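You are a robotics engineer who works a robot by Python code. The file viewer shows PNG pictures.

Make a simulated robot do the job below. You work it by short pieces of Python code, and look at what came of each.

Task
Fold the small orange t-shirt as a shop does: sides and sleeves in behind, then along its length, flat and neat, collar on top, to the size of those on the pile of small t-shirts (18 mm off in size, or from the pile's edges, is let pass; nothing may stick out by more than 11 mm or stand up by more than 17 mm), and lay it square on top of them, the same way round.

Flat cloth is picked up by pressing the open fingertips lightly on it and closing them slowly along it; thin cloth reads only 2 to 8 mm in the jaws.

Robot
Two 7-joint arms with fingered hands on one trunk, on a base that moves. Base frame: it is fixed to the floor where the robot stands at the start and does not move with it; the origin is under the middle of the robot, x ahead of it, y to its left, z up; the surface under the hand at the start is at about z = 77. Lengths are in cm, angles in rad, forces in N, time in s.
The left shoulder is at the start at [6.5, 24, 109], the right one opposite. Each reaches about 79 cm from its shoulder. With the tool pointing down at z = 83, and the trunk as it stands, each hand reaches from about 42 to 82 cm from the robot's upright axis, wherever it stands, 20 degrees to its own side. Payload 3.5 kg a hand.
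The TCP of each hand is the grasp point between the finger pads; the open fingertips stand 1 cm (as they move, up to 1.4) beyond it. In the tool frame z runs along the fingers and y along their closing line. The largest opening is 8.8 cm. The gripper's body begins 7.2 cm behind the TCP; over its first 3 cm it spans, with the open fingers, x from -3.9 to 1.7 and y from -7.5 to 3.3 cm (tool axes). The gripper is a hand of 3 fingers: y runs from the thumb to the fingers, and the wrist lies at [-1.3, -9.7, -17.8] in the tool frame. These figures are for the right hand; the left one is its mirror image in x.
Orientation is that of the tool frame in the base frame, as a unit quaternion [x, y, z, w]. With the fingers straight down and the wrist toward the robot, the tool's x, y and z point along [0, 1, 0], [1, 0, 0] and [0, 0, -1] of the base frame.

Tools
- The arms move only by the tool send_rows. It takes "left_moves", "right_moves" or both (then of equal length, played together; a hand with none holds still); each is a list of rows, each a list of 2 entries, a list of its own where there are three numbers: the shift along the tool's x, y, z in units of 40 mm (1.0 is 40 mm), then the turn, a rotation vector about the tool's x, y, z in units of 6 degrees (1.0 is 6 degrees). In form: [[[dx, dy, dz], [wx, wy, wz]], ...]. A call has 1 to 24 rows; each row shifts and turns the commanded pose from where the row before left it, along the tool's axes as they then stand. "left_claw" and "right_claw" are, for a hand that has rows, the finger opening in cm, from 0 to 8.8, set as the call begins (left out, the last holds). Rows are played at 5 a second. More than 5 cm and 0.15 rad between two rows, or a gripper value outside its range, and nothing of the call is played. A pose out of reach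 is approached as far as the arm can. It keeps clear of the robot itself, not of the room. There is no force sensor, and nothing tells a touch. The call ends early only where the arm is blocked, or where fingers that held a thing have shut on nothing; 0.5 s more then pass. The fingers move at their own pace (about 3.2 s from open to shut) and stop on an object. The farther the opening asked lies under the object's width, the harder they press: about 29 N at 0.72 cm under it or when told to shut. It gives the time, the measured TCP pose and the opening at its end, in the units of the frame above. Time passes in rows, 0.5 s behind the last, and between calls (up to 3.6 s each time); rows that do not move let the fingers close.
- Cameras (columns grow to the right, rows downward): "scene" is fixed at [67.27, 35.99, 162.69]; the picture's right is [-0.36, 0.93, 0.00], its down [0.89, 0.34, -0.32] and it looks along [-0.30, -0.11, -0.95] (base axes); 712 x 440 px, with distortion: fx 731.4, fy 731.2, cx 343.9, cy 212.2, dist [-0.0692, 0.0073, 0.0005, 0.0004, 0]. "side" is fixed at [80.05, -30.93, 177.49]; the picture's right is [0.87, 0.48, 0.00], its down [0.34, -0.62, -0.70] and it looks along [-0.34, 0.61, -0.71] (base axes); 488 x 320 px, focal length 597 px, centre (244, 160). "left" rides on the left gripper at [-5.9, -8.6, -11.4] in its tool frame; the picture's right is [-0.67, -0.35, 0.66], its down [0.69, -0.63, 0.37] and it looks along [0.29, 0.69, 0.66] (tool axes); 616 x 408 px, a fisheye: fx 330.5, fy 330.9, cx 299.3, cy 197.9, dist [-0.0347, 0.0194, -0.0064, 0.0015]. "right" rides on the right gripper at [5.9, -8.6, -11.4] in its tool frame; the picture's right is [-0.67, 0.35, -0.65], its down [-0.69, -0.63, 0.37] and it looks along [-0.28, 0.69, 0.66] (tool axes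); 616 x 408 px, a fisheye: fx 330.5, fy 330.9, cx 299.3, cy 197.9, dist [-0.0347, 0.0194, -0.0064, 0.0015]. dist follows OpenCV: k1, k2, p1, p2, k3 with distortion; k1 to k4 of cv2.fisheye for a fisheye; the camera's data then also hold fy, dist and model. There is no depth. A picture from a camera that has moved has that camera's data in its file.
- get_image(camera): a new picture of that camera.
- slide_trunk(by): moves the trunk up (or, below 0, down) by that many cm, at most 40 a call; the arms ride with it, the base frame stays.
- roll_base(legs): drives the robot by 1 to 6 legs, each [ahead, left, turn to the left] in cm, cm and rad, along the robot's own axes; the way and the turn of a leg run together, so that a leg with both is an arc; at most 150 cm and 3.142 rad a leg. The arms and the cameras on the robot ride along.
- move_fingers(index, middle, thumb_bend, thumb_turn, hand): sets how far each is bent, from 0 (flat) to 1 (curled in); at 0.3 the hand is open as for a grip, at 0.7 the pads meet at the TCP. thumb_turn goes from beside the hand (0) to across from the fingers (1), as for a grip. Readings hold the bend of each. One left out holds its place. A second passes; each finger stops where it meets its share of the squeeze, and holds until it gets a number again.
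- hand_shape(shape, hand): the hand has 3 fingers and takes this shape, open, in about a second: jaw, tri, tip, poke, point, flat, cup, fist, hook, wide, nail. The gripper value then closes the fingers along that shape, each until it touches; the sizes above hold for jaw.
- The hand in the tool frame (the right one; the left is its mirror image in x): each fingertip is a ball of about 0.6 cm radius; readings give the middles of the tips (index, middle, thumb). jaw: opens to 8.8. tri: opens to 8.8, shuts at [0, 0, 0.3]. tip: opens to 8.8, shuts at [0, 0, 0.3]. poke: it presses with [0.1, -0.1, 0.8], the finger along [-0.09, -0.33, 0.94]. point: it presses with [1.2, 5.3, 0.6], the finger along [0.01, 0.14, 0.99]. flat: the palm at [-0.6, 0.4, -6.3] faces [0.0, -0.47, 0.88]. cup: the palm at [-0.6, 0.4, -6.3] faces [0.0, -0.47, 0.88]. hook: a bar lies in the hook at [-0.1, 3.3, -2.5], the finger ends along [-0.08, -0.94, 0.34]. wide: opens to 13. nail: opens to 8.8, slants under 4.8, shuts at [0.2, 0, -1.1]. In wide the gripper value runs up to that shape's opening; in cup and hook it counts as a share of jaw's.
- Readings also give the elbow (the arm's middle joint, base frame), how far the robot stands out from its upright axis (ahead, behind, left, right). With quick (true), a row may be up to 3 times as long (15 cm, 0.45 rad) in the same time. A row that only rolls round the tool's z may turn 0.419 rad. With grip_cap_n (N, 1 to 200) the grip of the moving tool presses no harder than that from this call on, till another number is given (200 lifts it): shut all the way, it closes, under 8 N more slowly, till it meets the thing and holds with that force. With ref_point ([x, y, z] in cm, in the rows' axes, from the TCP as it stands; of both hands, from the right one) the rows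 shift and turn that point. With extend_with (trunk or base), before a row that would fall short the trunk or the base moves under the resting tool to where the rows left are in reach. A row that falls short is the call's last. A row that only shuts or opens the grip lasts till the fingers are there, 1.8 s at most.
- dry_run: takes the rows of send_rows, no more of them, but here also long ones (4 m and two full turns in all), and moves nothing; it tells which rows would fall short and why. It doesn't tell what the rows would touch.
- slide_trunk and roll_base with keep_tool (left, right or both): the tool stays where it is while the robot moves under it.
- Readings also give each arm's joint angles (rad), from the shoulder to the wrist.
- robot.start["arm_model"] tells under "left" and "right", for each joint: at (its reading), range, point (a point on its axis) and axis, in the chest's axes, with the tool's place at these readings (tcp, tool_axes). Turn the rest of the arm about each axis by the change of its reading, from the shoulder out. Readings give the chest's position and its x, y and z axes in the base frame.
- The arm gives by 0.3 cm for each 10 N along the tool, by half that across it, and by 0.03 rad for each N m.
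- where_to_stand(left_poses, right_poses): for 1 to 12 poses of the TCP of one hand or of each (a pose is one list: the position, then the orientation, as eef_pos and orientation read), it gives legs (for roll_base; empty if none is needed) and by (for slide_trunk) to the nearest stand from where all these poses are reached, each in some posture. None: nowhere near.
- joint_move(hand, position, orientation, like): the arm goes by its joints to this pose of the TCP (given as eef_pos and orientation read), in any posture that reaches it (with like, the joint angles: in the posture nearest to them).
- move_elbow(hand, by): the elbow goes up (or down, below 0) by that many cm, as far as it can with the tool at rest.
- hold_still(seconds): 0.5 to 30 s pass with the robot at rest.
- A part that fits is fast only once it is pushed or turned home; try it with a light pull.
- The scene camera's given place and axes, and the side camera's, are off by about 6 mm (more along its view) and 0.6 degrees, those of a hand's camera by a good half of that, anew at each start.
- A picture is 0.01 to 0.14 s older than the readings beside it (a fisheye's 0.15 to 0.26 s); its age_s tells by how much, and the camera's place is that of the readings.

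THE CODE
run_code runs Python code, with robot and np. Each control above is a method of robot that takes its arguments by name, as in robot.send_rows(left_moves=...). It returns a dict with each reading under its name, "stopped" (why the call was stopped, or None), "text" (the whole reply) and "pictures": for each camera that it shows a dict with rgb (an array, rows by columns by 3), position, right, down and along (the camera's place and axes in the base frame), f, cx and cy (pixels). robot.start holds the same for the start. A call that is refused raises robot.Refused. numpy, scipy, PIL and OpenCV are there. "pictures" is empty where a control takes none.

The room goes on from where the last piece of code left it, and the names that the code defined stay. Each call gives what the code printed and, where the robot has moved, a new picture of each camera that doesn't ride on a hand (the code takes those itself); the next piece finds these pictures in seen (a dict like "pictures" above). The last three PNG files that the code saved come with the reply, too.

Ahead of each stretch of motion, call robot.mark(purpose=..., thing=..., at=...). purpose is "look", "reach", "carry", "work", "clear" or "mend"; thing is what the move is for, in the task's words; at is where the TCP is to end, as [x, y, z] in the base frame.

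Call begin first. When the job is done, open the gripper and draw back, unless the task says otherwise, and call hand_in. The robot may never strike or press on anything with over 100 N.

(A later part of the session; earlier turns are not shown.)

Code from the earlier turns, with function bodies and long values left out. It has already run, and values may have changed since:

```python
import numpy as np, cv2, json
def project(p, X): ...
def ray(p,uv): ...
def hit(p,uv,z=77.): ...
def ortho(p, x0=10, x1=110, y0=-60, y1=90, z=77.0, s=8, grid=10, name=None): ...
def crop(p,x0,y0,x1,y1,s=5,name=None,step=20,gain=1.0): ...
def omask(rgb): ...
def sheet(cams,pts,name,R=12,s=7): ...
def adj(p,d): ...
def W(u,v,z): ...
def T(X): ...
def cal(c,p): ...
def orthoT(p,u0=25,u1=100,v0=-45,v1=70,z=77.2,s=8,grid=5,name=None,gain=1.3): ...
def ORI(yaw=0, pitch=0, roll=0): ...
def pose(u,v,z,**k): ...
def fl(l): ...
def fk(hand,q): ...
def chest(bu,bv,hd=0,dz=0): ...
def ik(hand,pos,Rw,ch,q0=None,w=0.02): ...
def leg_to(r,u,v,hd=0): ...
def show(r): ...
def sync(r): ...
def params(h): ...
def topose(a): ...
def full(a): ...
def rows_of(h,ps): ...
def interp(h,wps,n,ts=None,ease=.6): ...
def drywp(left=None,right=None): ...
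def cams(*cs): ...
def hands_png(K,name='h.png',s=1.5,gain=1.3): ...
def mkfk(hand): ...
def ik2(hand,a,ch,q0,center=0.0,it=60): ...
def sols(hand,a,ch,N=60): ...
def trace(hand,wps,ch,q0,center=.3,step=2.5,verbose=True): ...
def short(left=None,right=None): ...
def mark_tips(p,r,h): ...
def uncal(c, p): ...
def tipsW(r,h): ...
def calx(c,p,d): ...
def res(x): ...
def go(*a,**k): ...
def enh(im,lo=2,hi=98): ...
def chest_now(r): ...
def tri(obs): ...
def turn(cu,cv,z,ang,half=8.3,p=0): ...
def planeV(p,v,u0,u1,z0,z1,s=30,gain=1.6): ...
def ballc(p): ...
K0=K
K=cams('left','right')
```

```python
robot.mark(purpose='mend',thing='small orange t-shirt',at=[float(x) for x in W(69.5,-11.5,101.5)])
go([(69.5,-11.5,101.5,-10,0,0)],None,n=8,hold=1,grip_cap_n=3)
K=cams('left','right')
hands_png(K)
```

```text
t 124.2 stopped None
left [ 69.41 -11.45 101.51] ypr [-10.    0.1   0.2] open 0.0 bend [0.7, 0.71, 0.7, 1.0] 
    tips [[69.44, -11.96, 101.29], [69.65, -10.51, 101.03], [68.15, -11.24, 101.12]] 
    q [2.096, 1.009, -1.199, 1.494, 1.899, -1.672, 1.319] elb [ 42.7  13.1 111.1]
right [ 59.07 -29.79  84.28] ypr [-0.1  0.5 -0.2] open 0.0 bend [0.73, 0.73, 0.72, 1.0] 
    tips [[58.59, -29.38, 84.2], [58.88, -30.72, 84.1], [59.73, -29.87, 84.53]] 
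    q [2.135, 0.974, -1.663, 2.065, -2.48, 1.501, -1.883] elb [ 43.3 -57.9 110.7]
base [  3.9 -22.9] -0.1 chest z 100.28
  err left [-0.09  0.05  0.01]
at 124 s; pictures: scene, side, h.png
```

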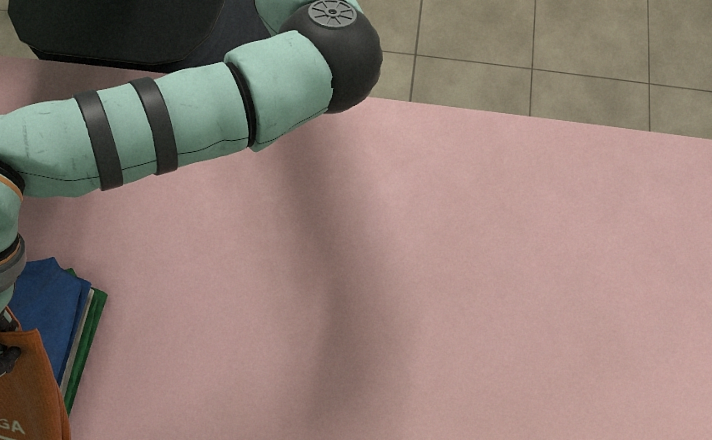

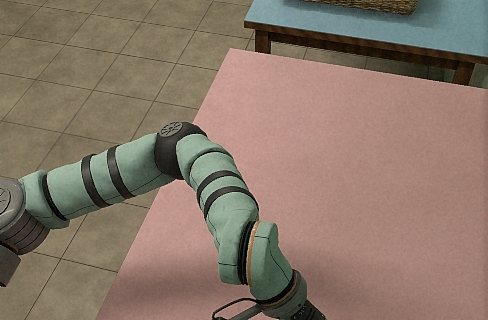

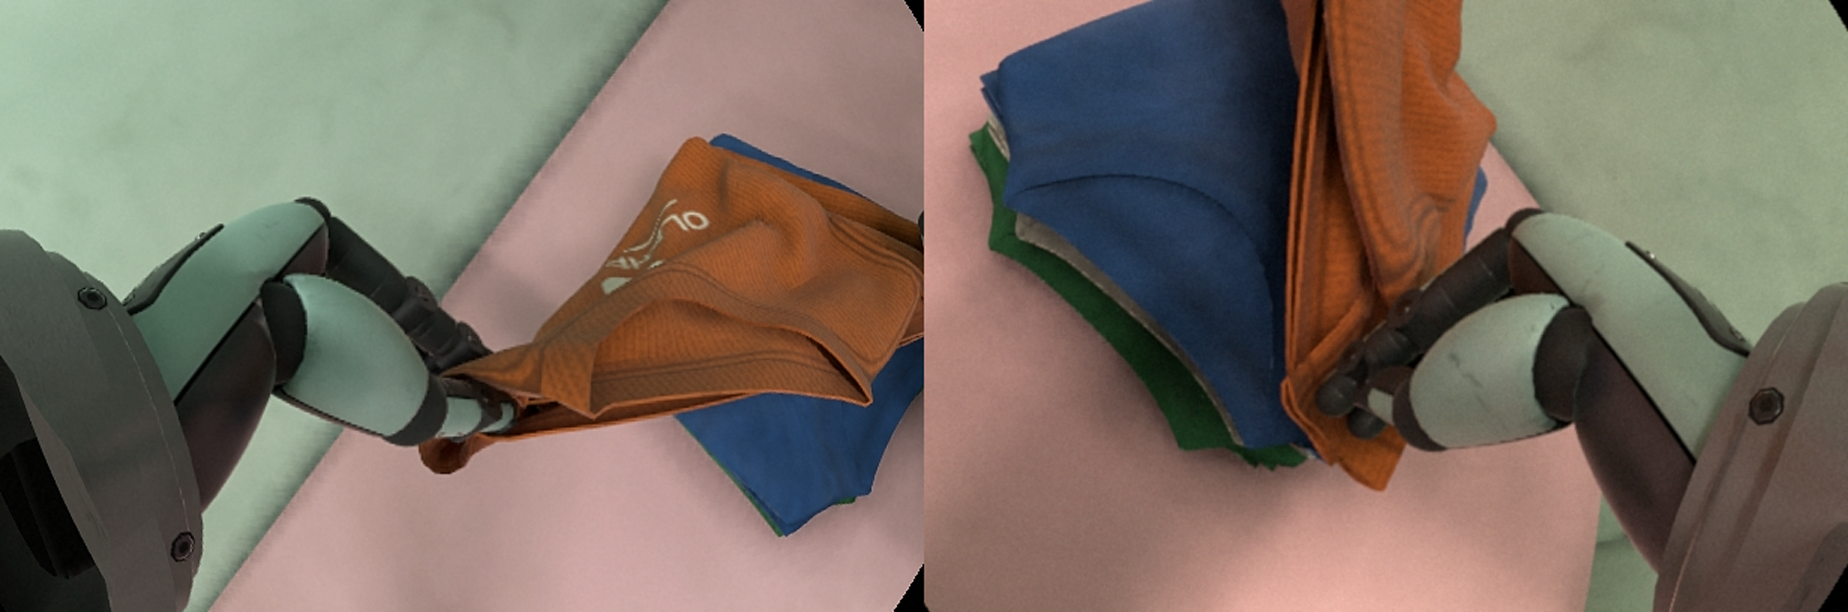

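```python
crop(K['left'],250,200,450,340,s=7,name='b.png',gain=1.8)
crop(K['right'],190,0,400,340,s=3,name='a.png',gain=1.6)
crop(K['scene'],0,280,120,440,s=6,name='c.png',gain=2)
```

```text
Traceback (most recent call last):
  File "code71", line 4, in <module>
    crop(K['scene'],0,280,120,440,s=6,name='c.png',gain=2)
         ~^^^^^^^^^
KeyError: 'scene'
at 124 s; pictures: b.png, a.png
```

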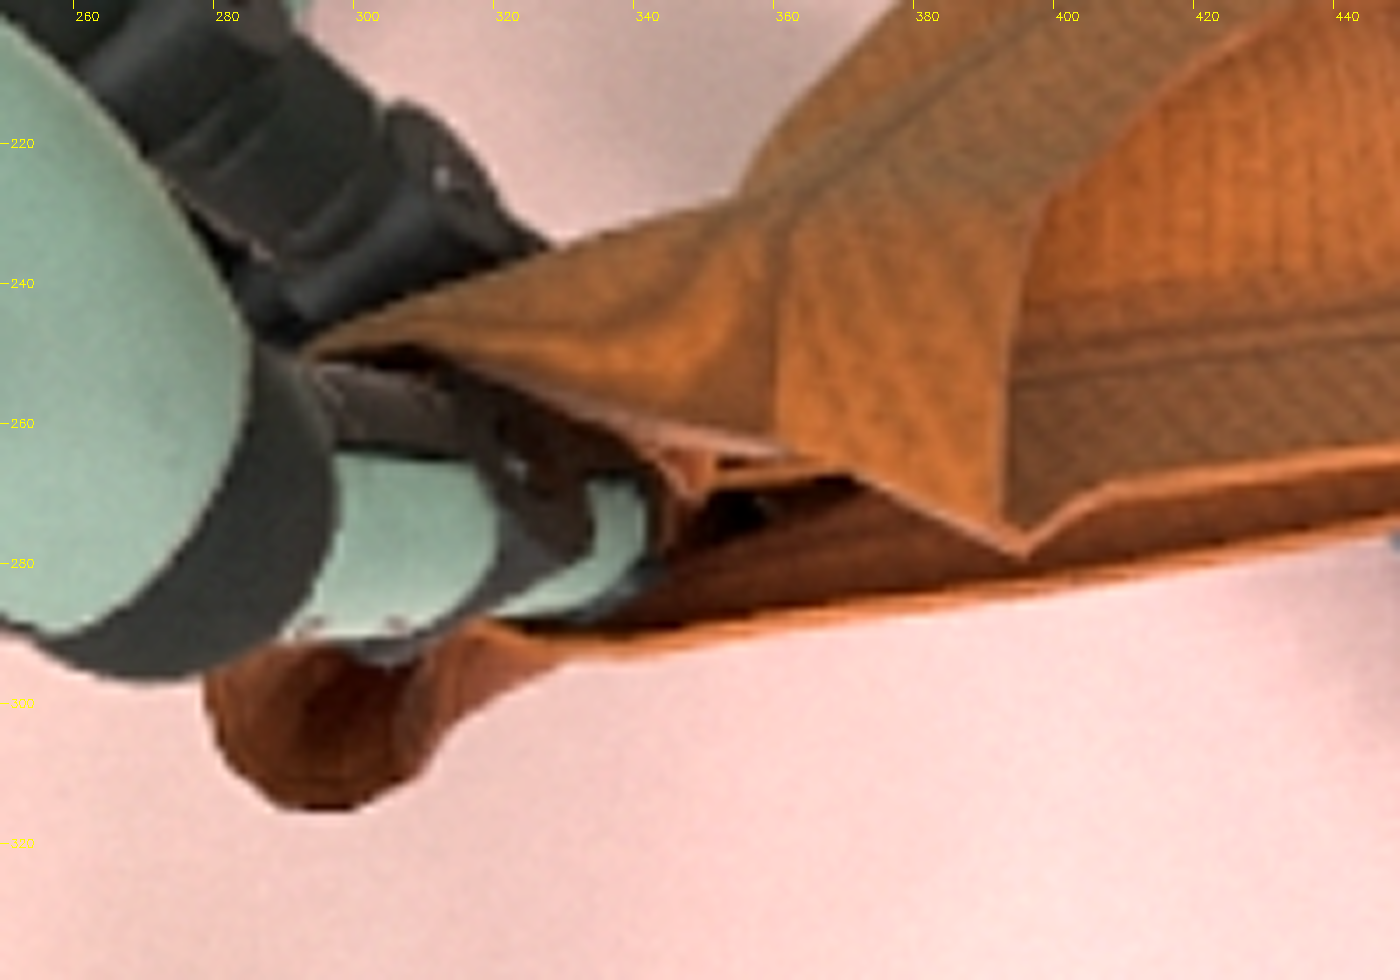

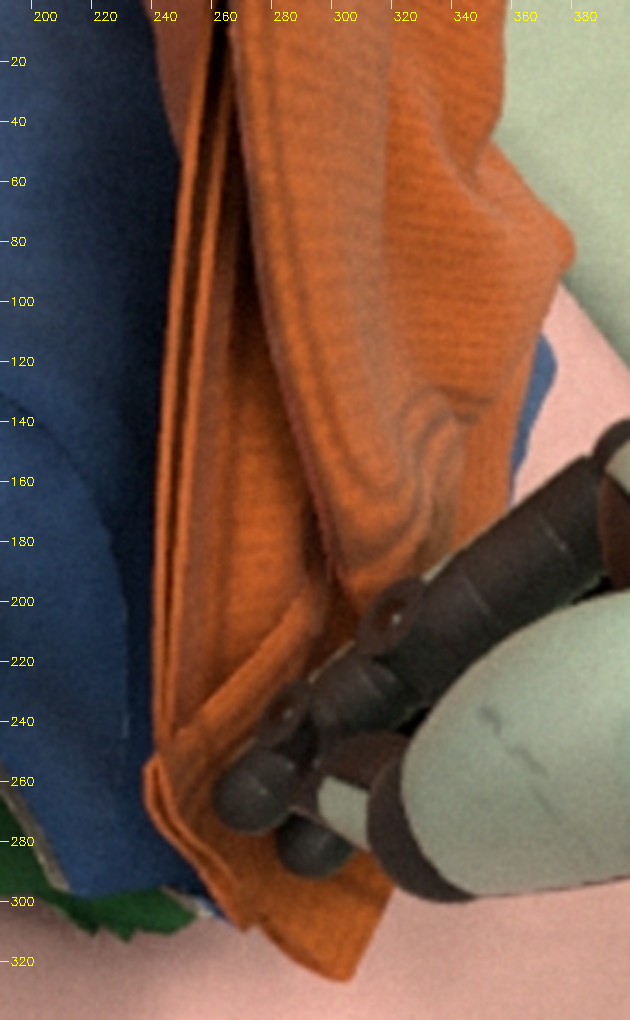

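```python
go([(70.6,-9.4,104.0,-10,0,0)],None,n=7,hold=1)
K=cams('left','right')
hands_png(K)
```

```text
t 126.1 stopped None
left [ 70.48  -9.38 104.04] ypr [-10.    0.1   0.2] open 0.0 bend [0.7, 0.72, 0.7, 1.0] 
    tips [[70.33, -9.91, 103.69], [70.67, -8.51, 103.74], [69.14, -9.29, 103.66]] 
    q [2.121, 1.018, -1.175, 1.398, 1.946, -1.707, 1.232] elb [ 42.3  13.2 111.9]
right [ 59.02 -29.73  84.17] ypr [-0.2  0.3 -0. ] open 0.0 bend [0.73, 0.75, 0.73, 1.0] 
    tips [[58.5, -29.38, 84.21], [58.15, -30.54, 84.27], [59.87, -29.85, 84.38]] 
    q [2.131, 0.974, -1.662, 2.068, -2.484, 1.499, -1.878] elb [ 43.3 -57.9 110.6]
base [  3.9 -22.9] -0.1 chest z 100.28
  err left [-0.12  0.02  0.04]
at 126 s; pictures: scene, side, h.png
```

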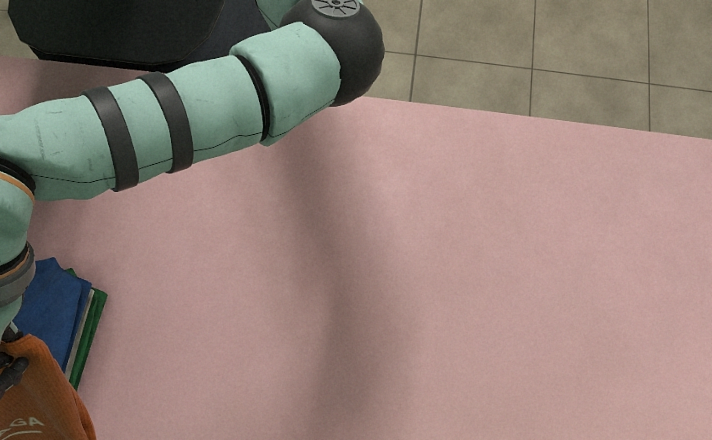

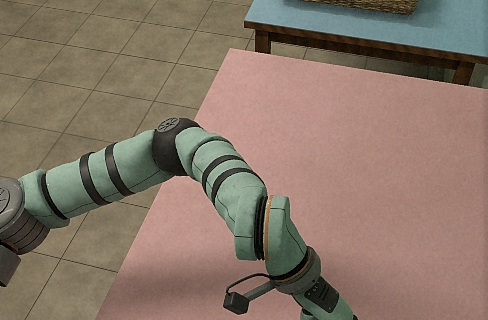

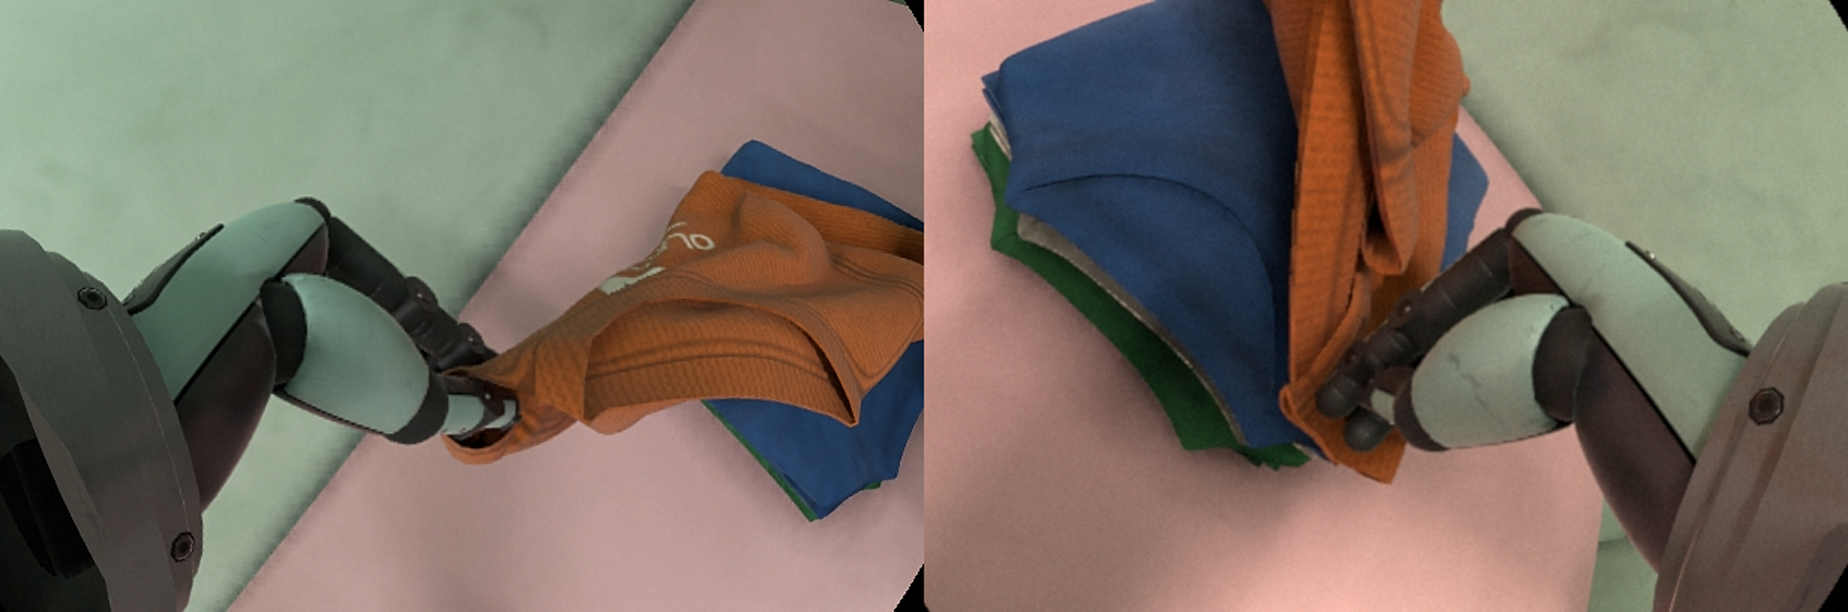

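```python
K=cams()
crop(K['left'],250,160,500,340,s=6,name='b.png',gain=1.8)
crop(K['right'],190,0,400,340,s=3,name='a.png',gain=1.6)
crop(K['scene'],0,280,140,440,s=6,name='c.png',gain=2)
```

```text
at 126 s; pictures: b.png, a.png, c.png
```

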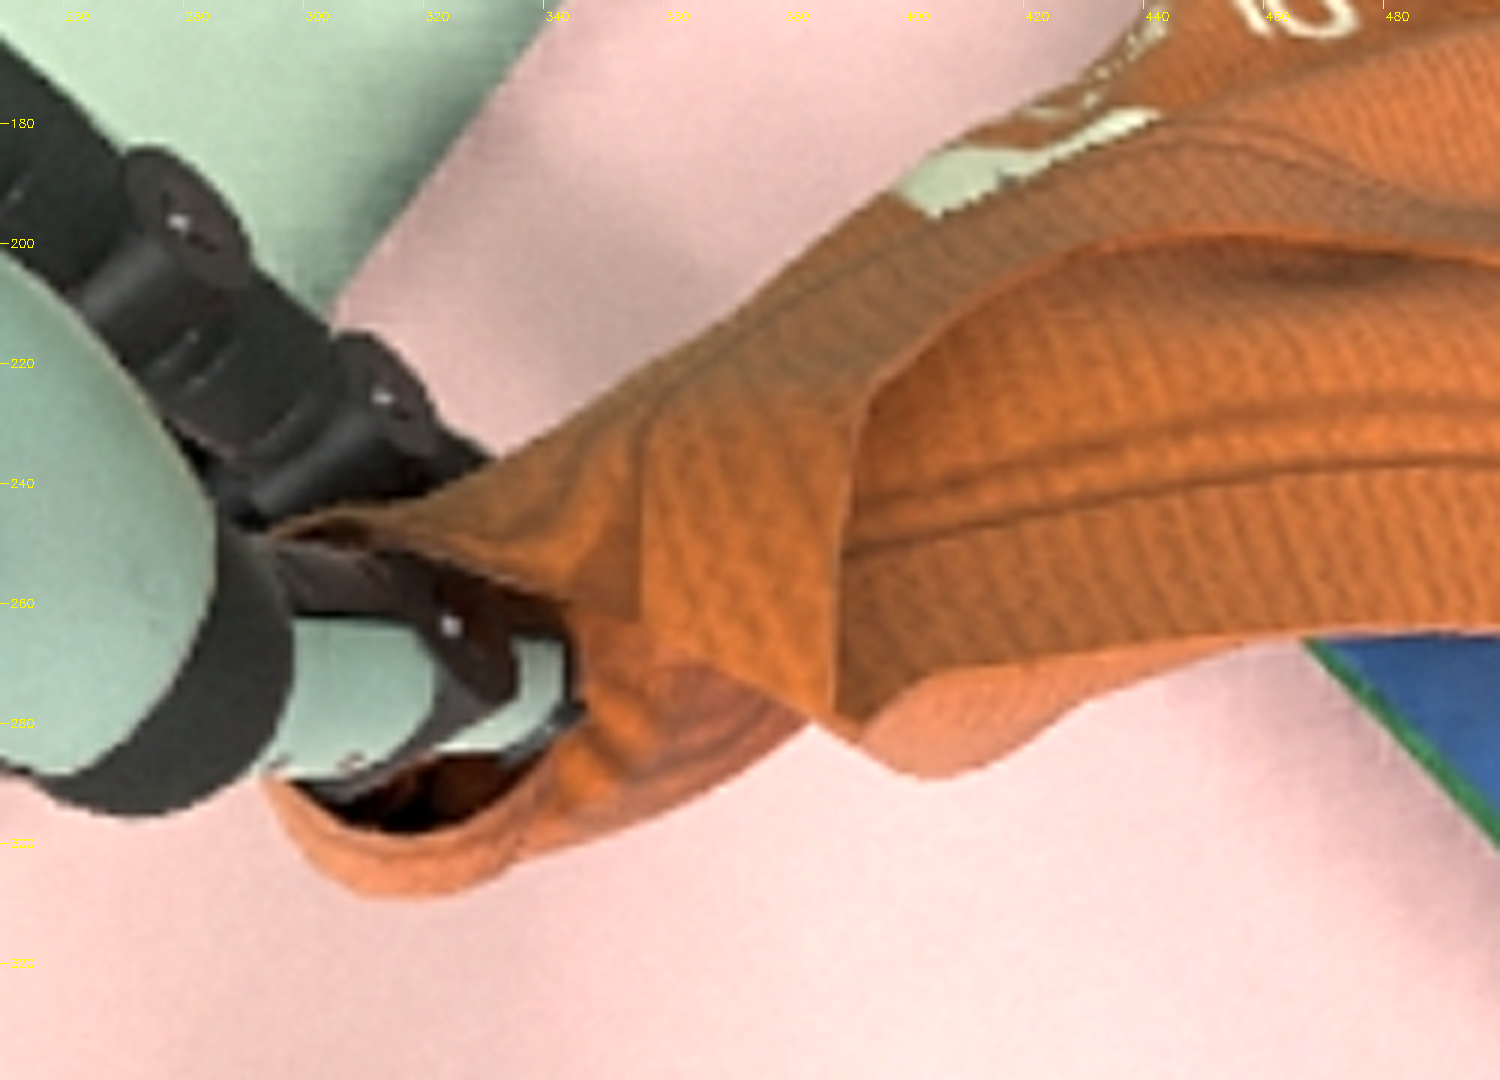

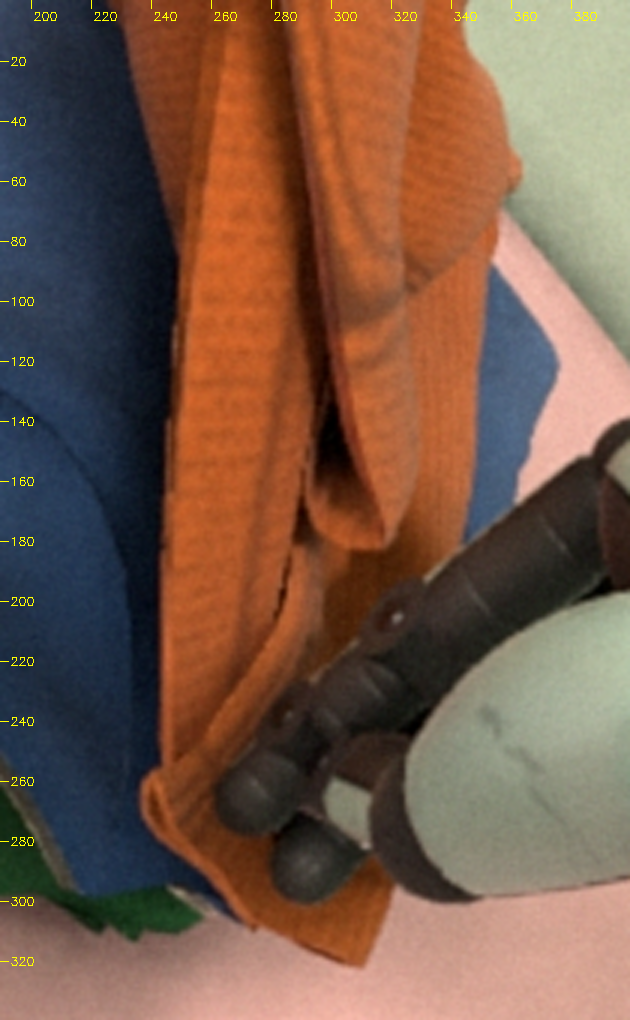

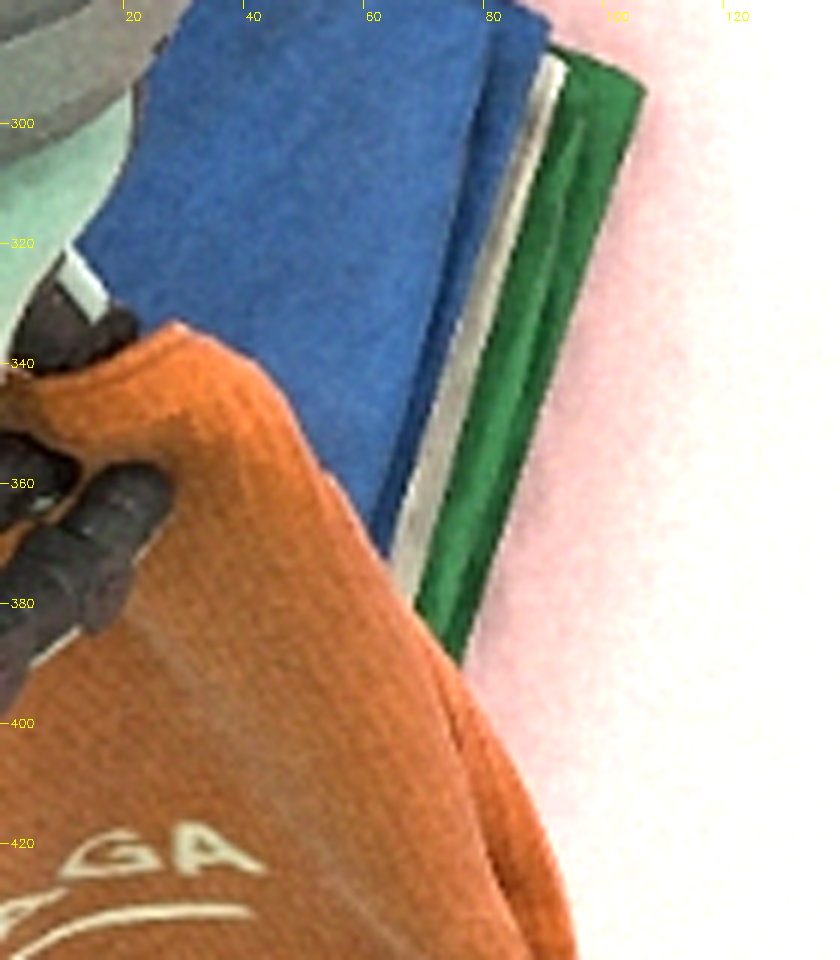

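```python
go([(73.5,-7.0,108.5,-10,5,0)],None,n=7,hold=1)
K=cams()
hands_png(K)
```

```text
t 128.3 stopped None
left [ 73.42  -6.95 108.58] ypr [-10.    4.9   0.1] open 0.0 bend [0.71, 0.72, 0.7, 1.0] 
    tips [[73.3, -7.49, 108.23], [73.47, -6.04, 108.26], [72.4, -6.83, 108.12]] 
    q [2.154, 0.997, -1.122, 1.225, 1.908, -1.688, 1.075] elb [ 42.4  12.5 112.8]
right [ 59.   -29.74  84.15] ypr [-0.2  0.3 -0. ] open 0.0 bend [0.73, 0.75, 0.73, 1.0] 
    tips [[58.48, -29.39, 84.19], [58.24, -30.56, 84.29], [59.84, -29.87, 84.36]] 
    q [2.129, 0.976, -1.663, 2.068, -2.484, 1.499, -1.88] elb [ 43.3 -57.9 110.6]
base [  3.9 -22.9] -0.1 chest z 100.28
  err left [-0.08  0.05  0.08]
at 130 s; pictures: scene, side, h.png
```

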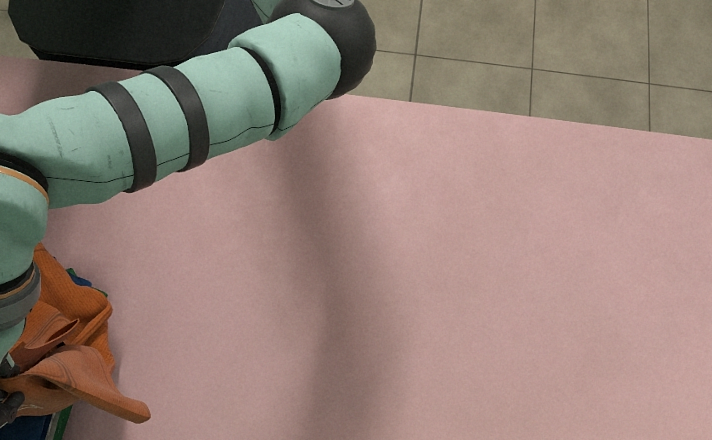

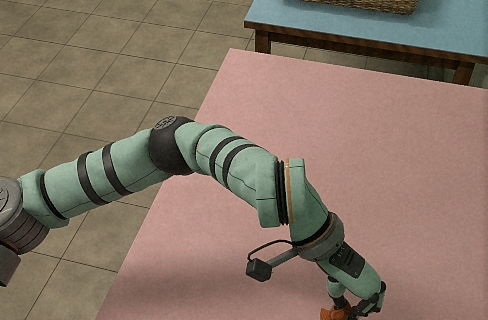

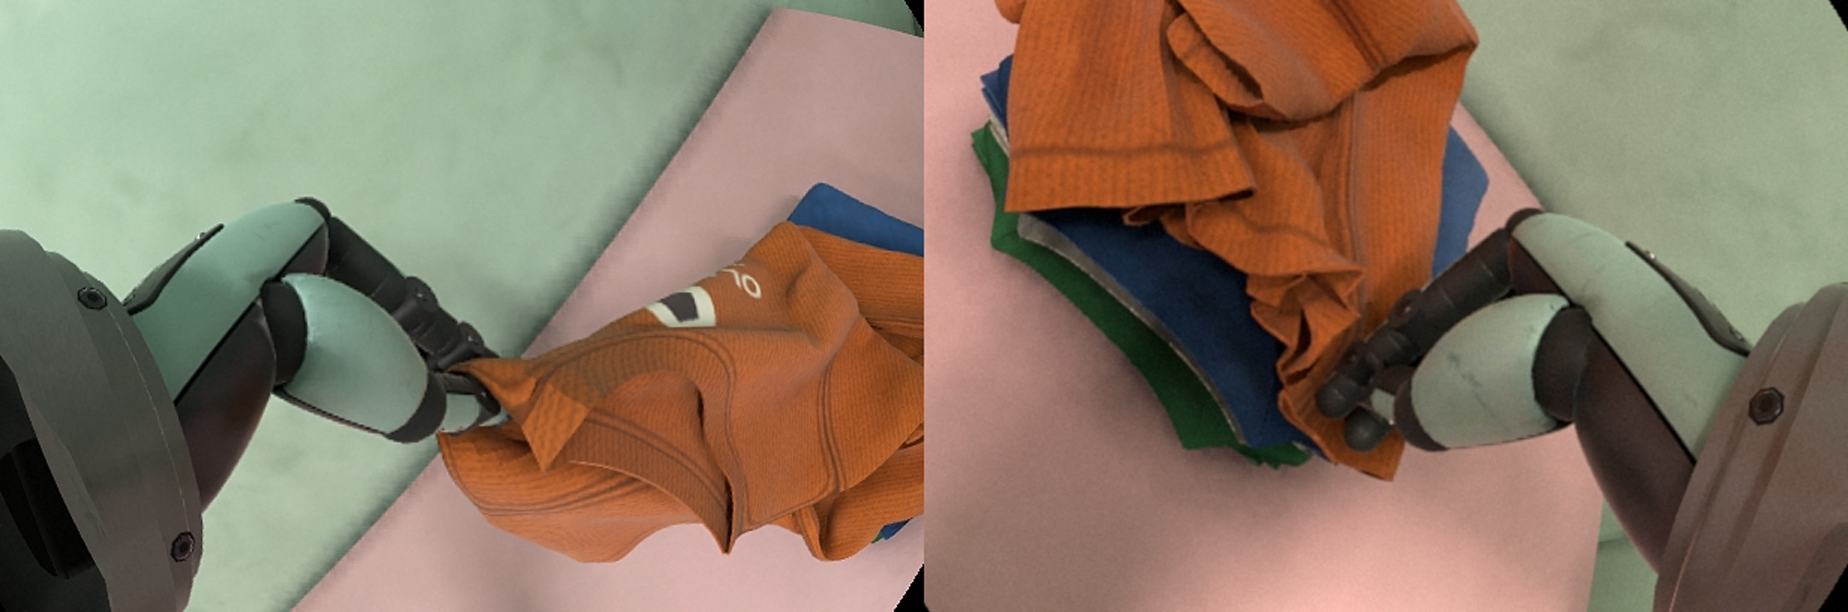

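```python
K=cams()
crop(K['right'],20,0,400,340,s=3,name='a.png',gain=1.6)
crop(K['scene'],0,200,200,440,s=4,name='c.png',gain=1.6)
crop(K['left'],250,100,616,408,s=3,name='b.png',gain=1.6)
```

```text
at 130 s; pictures: a.png, c.png, b.png
```

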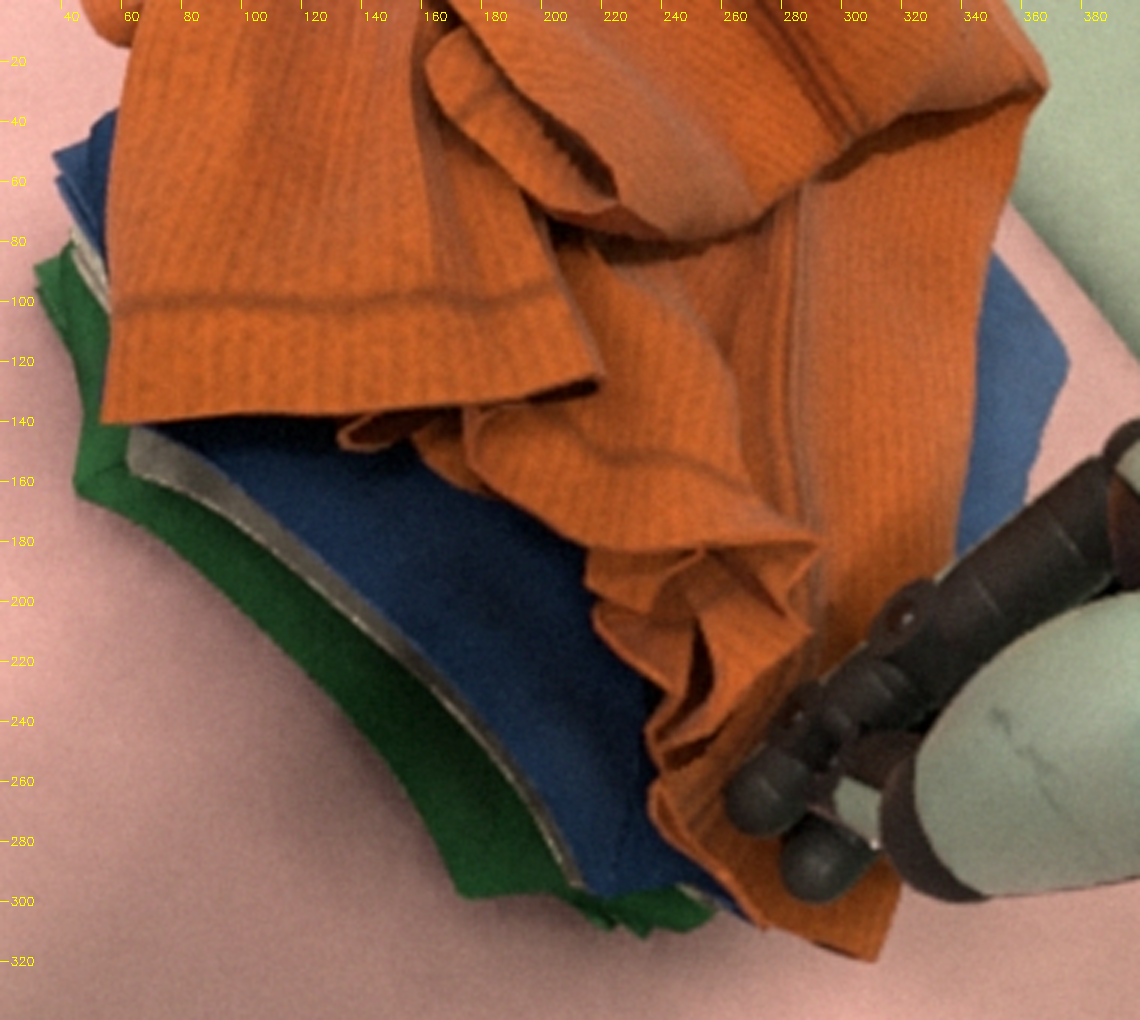

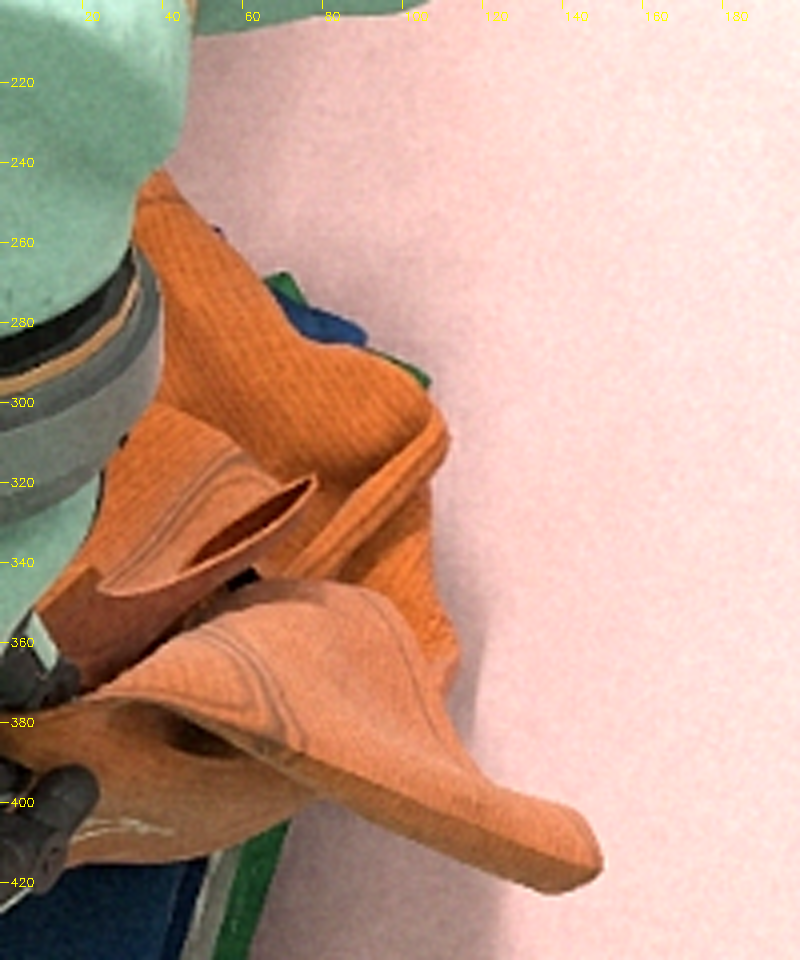

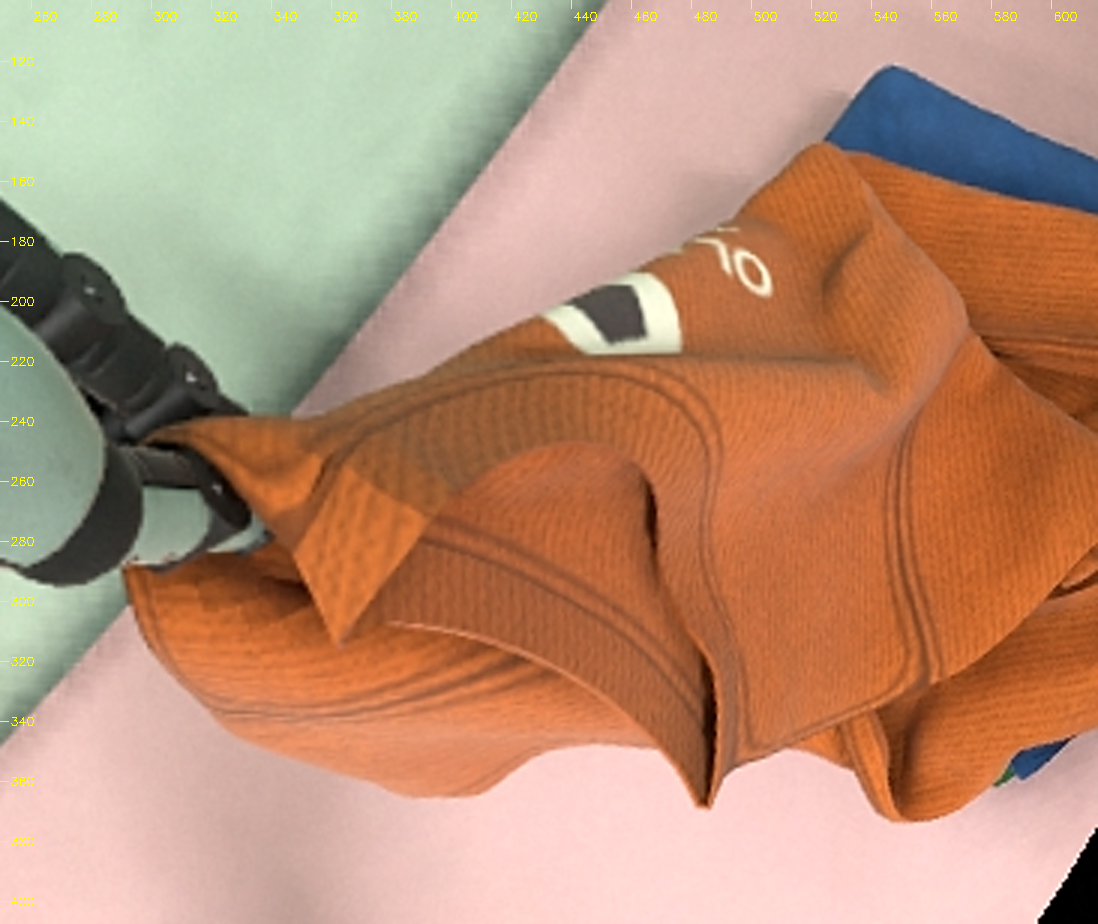

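```python
robot.mark(purpose='mend',thing='small orange t-shirt',at=[float(x) for x in W(51,-27,98)])
K1=K
go([(73.5,-7.0,108.5,-10,5,0),(73.5,-7.0,108.5,-10,5,0)],[(58.3,-30,87.5,0,0,0),(51,-27,98,0,0,0)],n=9,hold=1,ts=np.array([0,.35,1]),right_claw=4.0,grip_cap_n=200)
K=cams()
hands_png(K)
```

```text
t 132.1 stopped None
left [ 73.47  -6.97 108.56] ypr [-10.    4.9   0.1] open 0.0 bend [0.71, 0.72, 0.7, 1.0] 
    tips [[73.32, -7.57, 108.21], [73.39, -5.89, 108.27], [72.75, -6.9, 108.23]] 
    q [2.154, 0.997, -1.122, 1.227, 1.908, -1.688, 1.075] elb [ 42.4  12.5 112.8]
right [ 50.98 -26.94  98.02] ypr [-0.2  0.1 -0.2] open 3.92 bend [0.52, 0.52, 0.54, 1.0] 
    tips [[53.57, -26.48, 97.65], [53.53, -27.83, 97.6], [48.34, -26.85, 97.76]] 
    q [2.468, 1.005, -1.496, 2.155, -2.168, 1.761, -1.99] elb [ 39.2 -56.6 119.2]
base [  3.9 -22.9] -0.1 chest z 100.27
  err left [-0.03  0.03  0.06]
  err right [-0.02  0.06  0.02]
at 132 s; pictures: scene, side, h.png
```

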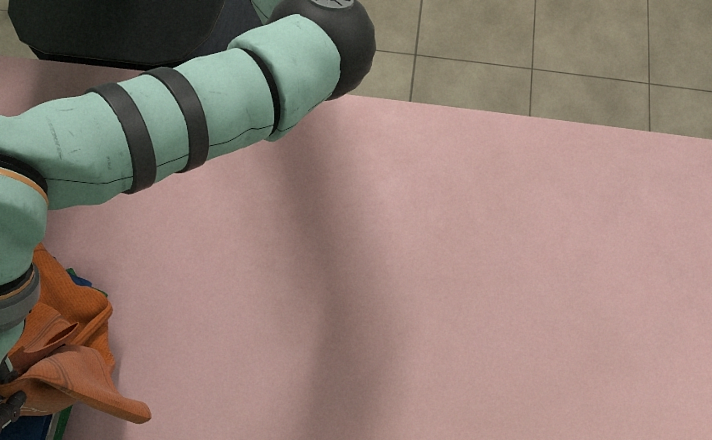

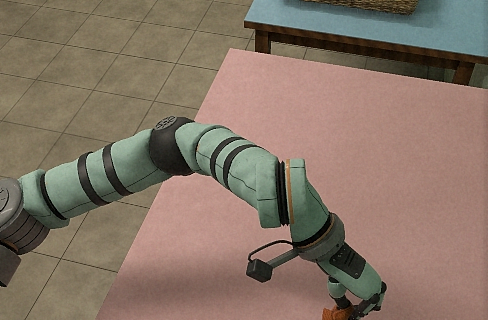

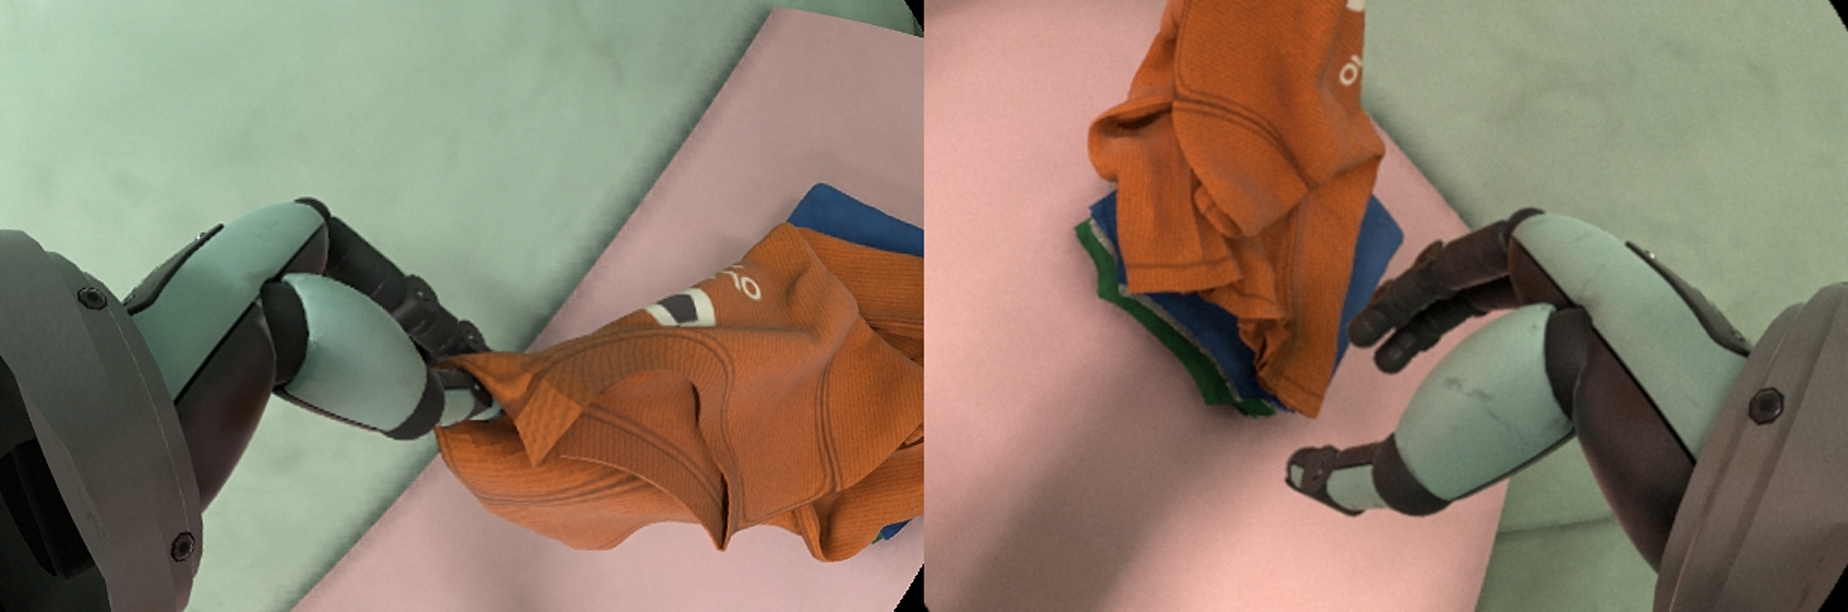

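```python
crop(K['right'],90,40,320,290,s=4,name='a.png',gain=1.6)
crop(K['right'],120,150,280,290,s=7,name='b.png',gain=1.9)
print('left end',tri([(K1['right'],(54,140)),(K['right'],(131,194))]))
print('right end',tri([(K1['right'],(220,125)),(K['right'],(211,186))]))
print('scene check',project(K['scene'],W(*tri([(K1['right'],(54,140)),(K['right'],(131,194))])[0])))
```

```text
left end (array([ 56.22, -18.61,  82.55]), [2.1, 1.0])
right end (array([ 60.54, -23.44,  85.86]), [0.7, 0.3])
scene check [ 46.13285929 249.48795373]
at 132 s; pictures: a.png, b.png
```

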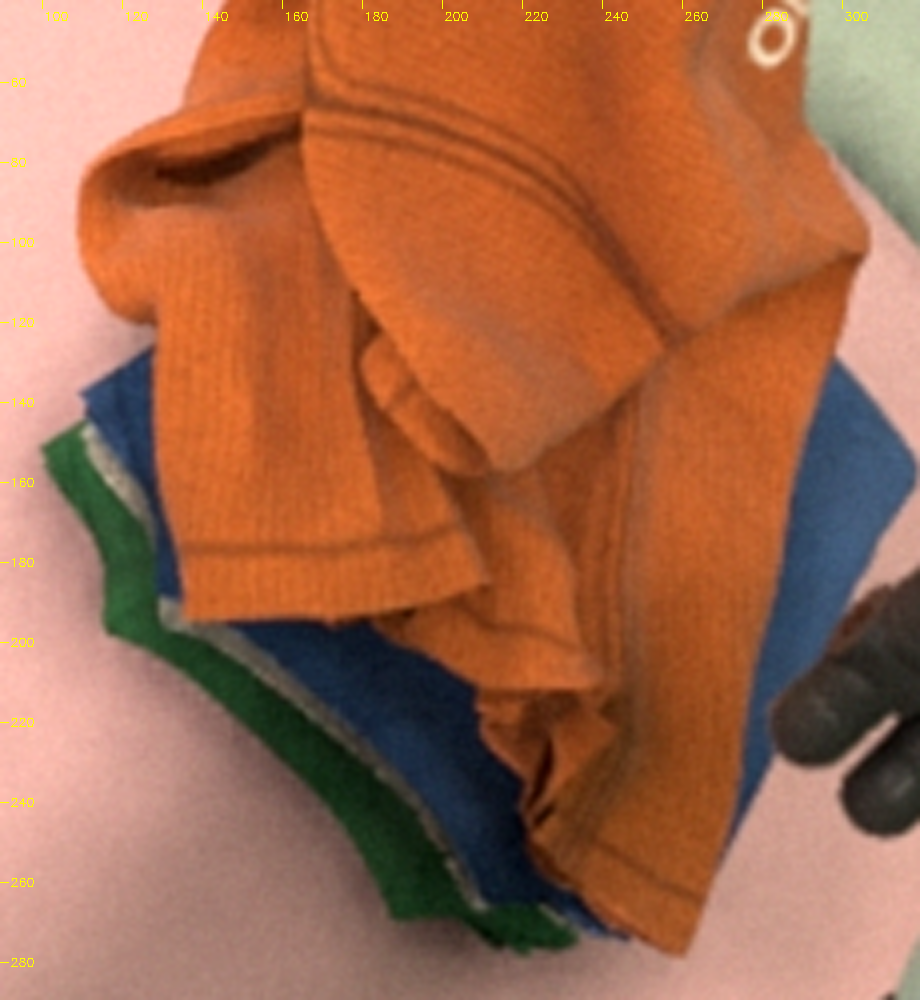

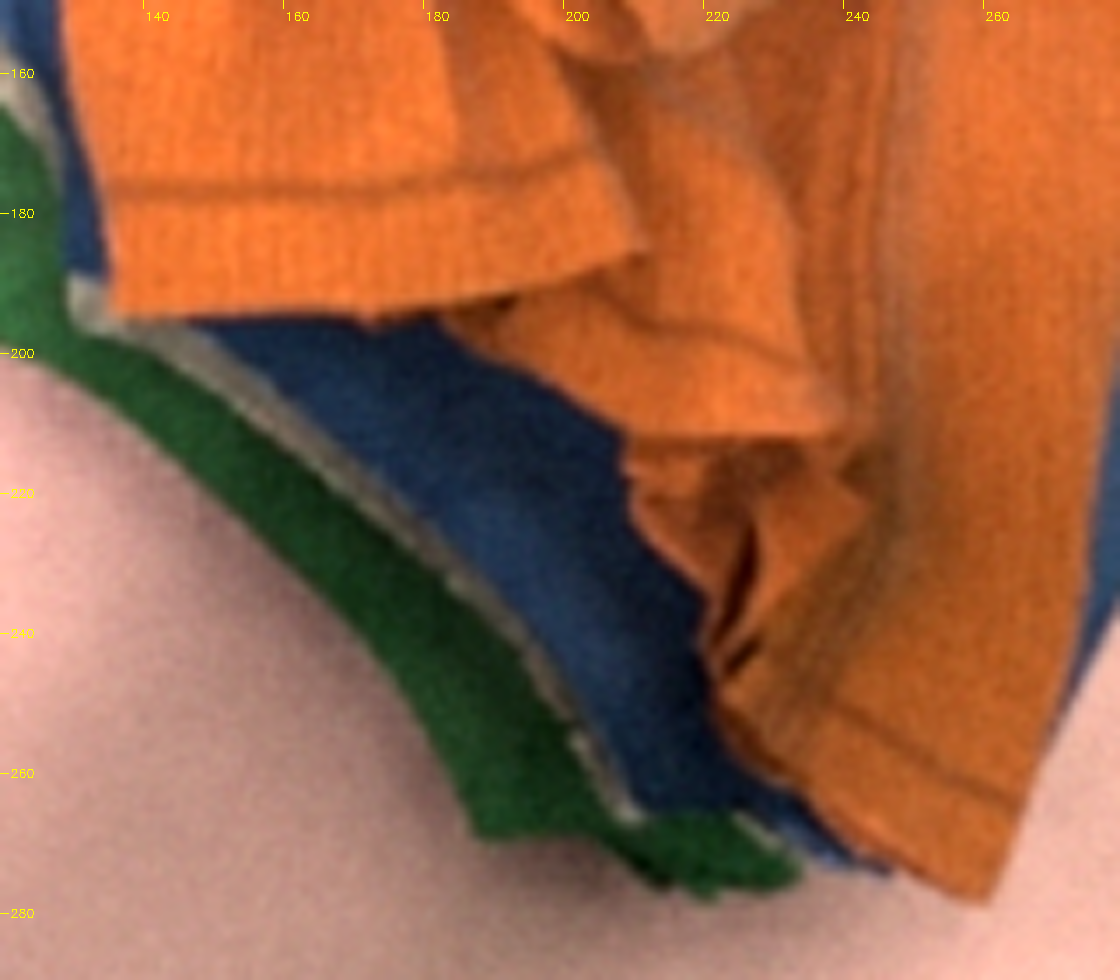

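```python
print('sleeveB cuff tip',tri([(K1['right'],(163,22)),(K['right'],(181,131))]))
print('armpit B',tri([(K1['right'],(305,45)),(K['right'],(256,125))]))
print('shoulder B seam',tri([(K['left'],(556,322)),(K['right'],(166,68))]))
print('left end',tri([(K1['right'],(54,140)),(K['right'],(135.5,194.5))]), tri([(K['scene'],(39,241.5)),(K['right'],(135.5,194.5))]))
print('stitch L',tri([(K1['right'],(58,103)),(K['right'],(134,176))]))
print('low fold',tri([(K1['right'],(134,146)),(K['right'],(172,196))]))
print('bulge',tri([(K['scene'],(108,305)),(K['right'],(109,92))]))
orthoT(K['right'],50,76,-36,-8,z=84.5,s=32,grid=2,name='c.png',gain=1.6)
```

```text
sleeveB cuff tip (array([ 62.32, -17.98,  86.1 ]), [0.0, 0.0])
armpit B (array([ 69.77, -22.91,  86.72]), [3.9, 2.3])
shoulder B seam (array([ 64.6 , -12.8 ,  88.13]), [2.1, 1.8])
left end (array([ 55.84, -19.04,  83.67]), [0.0, 0.0]) (array([ 55.71, -19.06,  83.91]), [0.0, 0.1])
stitch L (array([ 56.98, -17.81,  83.74]), [0.2, 0.1])
low fold (array([ 58.18, -21.49,  83.9 ]), [0.3, 0.1])
bulge (array([61.64, -9.58, 83.15]), [0.3, 0.2])
at 132 s; pictures: c.png
```

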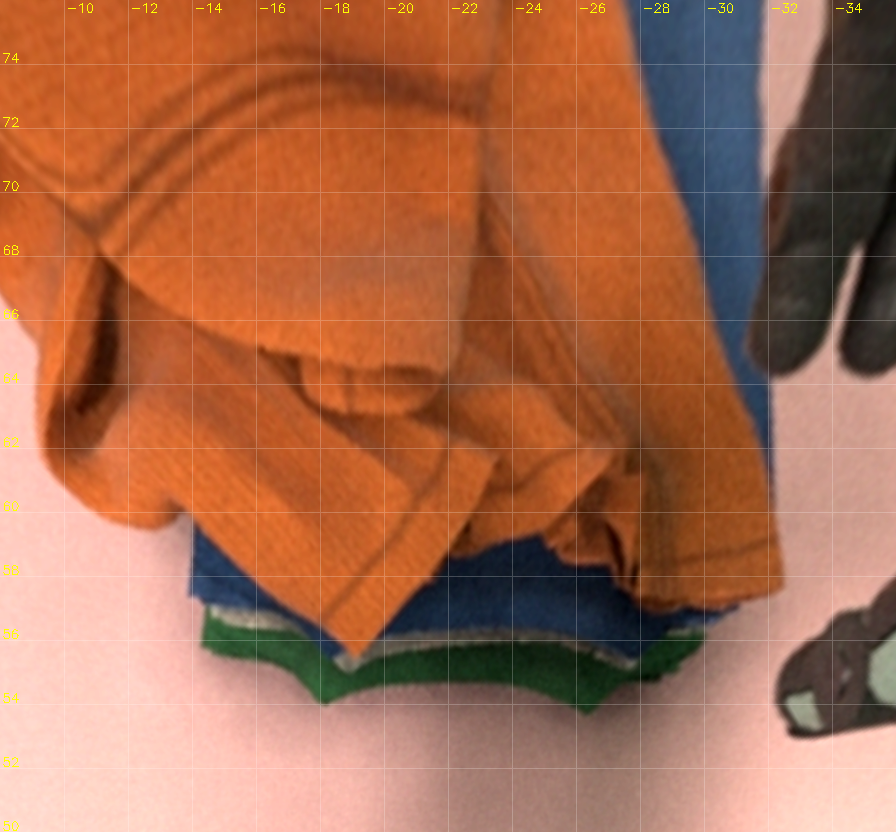

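```python
robot.mark(purpose='mend',thing='small orange t-shirt',at=[float(x) for x in W(59.3,-18.8,84.1)])
K2=K
print(short([(73,-5,112.5,-5,8,0)],[(58.8,-18.9,87.5,0,0,0)]))
go([(73.2,-6,111,-7,7,0),(73,-5,112.5,-5,8,0)],[(55.5,-21.5,92.5,0,0,0),(58.8,-18.9,87.5,0,0,0)],n=9,hold=1,right_claw=3.2)
K=cams()
hands_png(K)
orthoT(K['right'],52,70,-28,-10,z=83.8,s=40,grid=1,name='c.png',gain=1.6)
```

```text
every row is in reach
t 134.9 stopped None
left [ 72.94  -5.01 112.58] ypr [-5.1  7.8  0.1] open 0.0 bend [0.71, 0.72, 0.7, 1.0] 
    tips [[72.85, -5.61, 112.23], [72.78, -3.94, 112.27], [72.23, -4.99, 112.21]] 
    q [2.225, 1.025, -1.124, 1.21, 1.902, -1.749, 1.143] elb [ 41.3  12.8 114.5]
right [ 58.85 -18.84  87.53] ypr [-0.2  0.1 -0.2] open 3.2 bend [0.56, 0.56, 0.55, 1.0] 
    tips [[61.07, -18.35, 87.16], [61.07, -19.76, 87.17], [56.49, -18.85, 87.41]] 
    q [2.262, 0.648, -1.621, 1.803, -2.356, 1.587, -1.885] elb [ 45.  -47.7 112.8]
base [  3.9 -22.9] -0.1 chest z 100.27
  err left [-0.06 -0.01  0.08]
  err right [0.05 0.06 0.03]
at 135 s; pictures: scene, side, h.png, c.png
```

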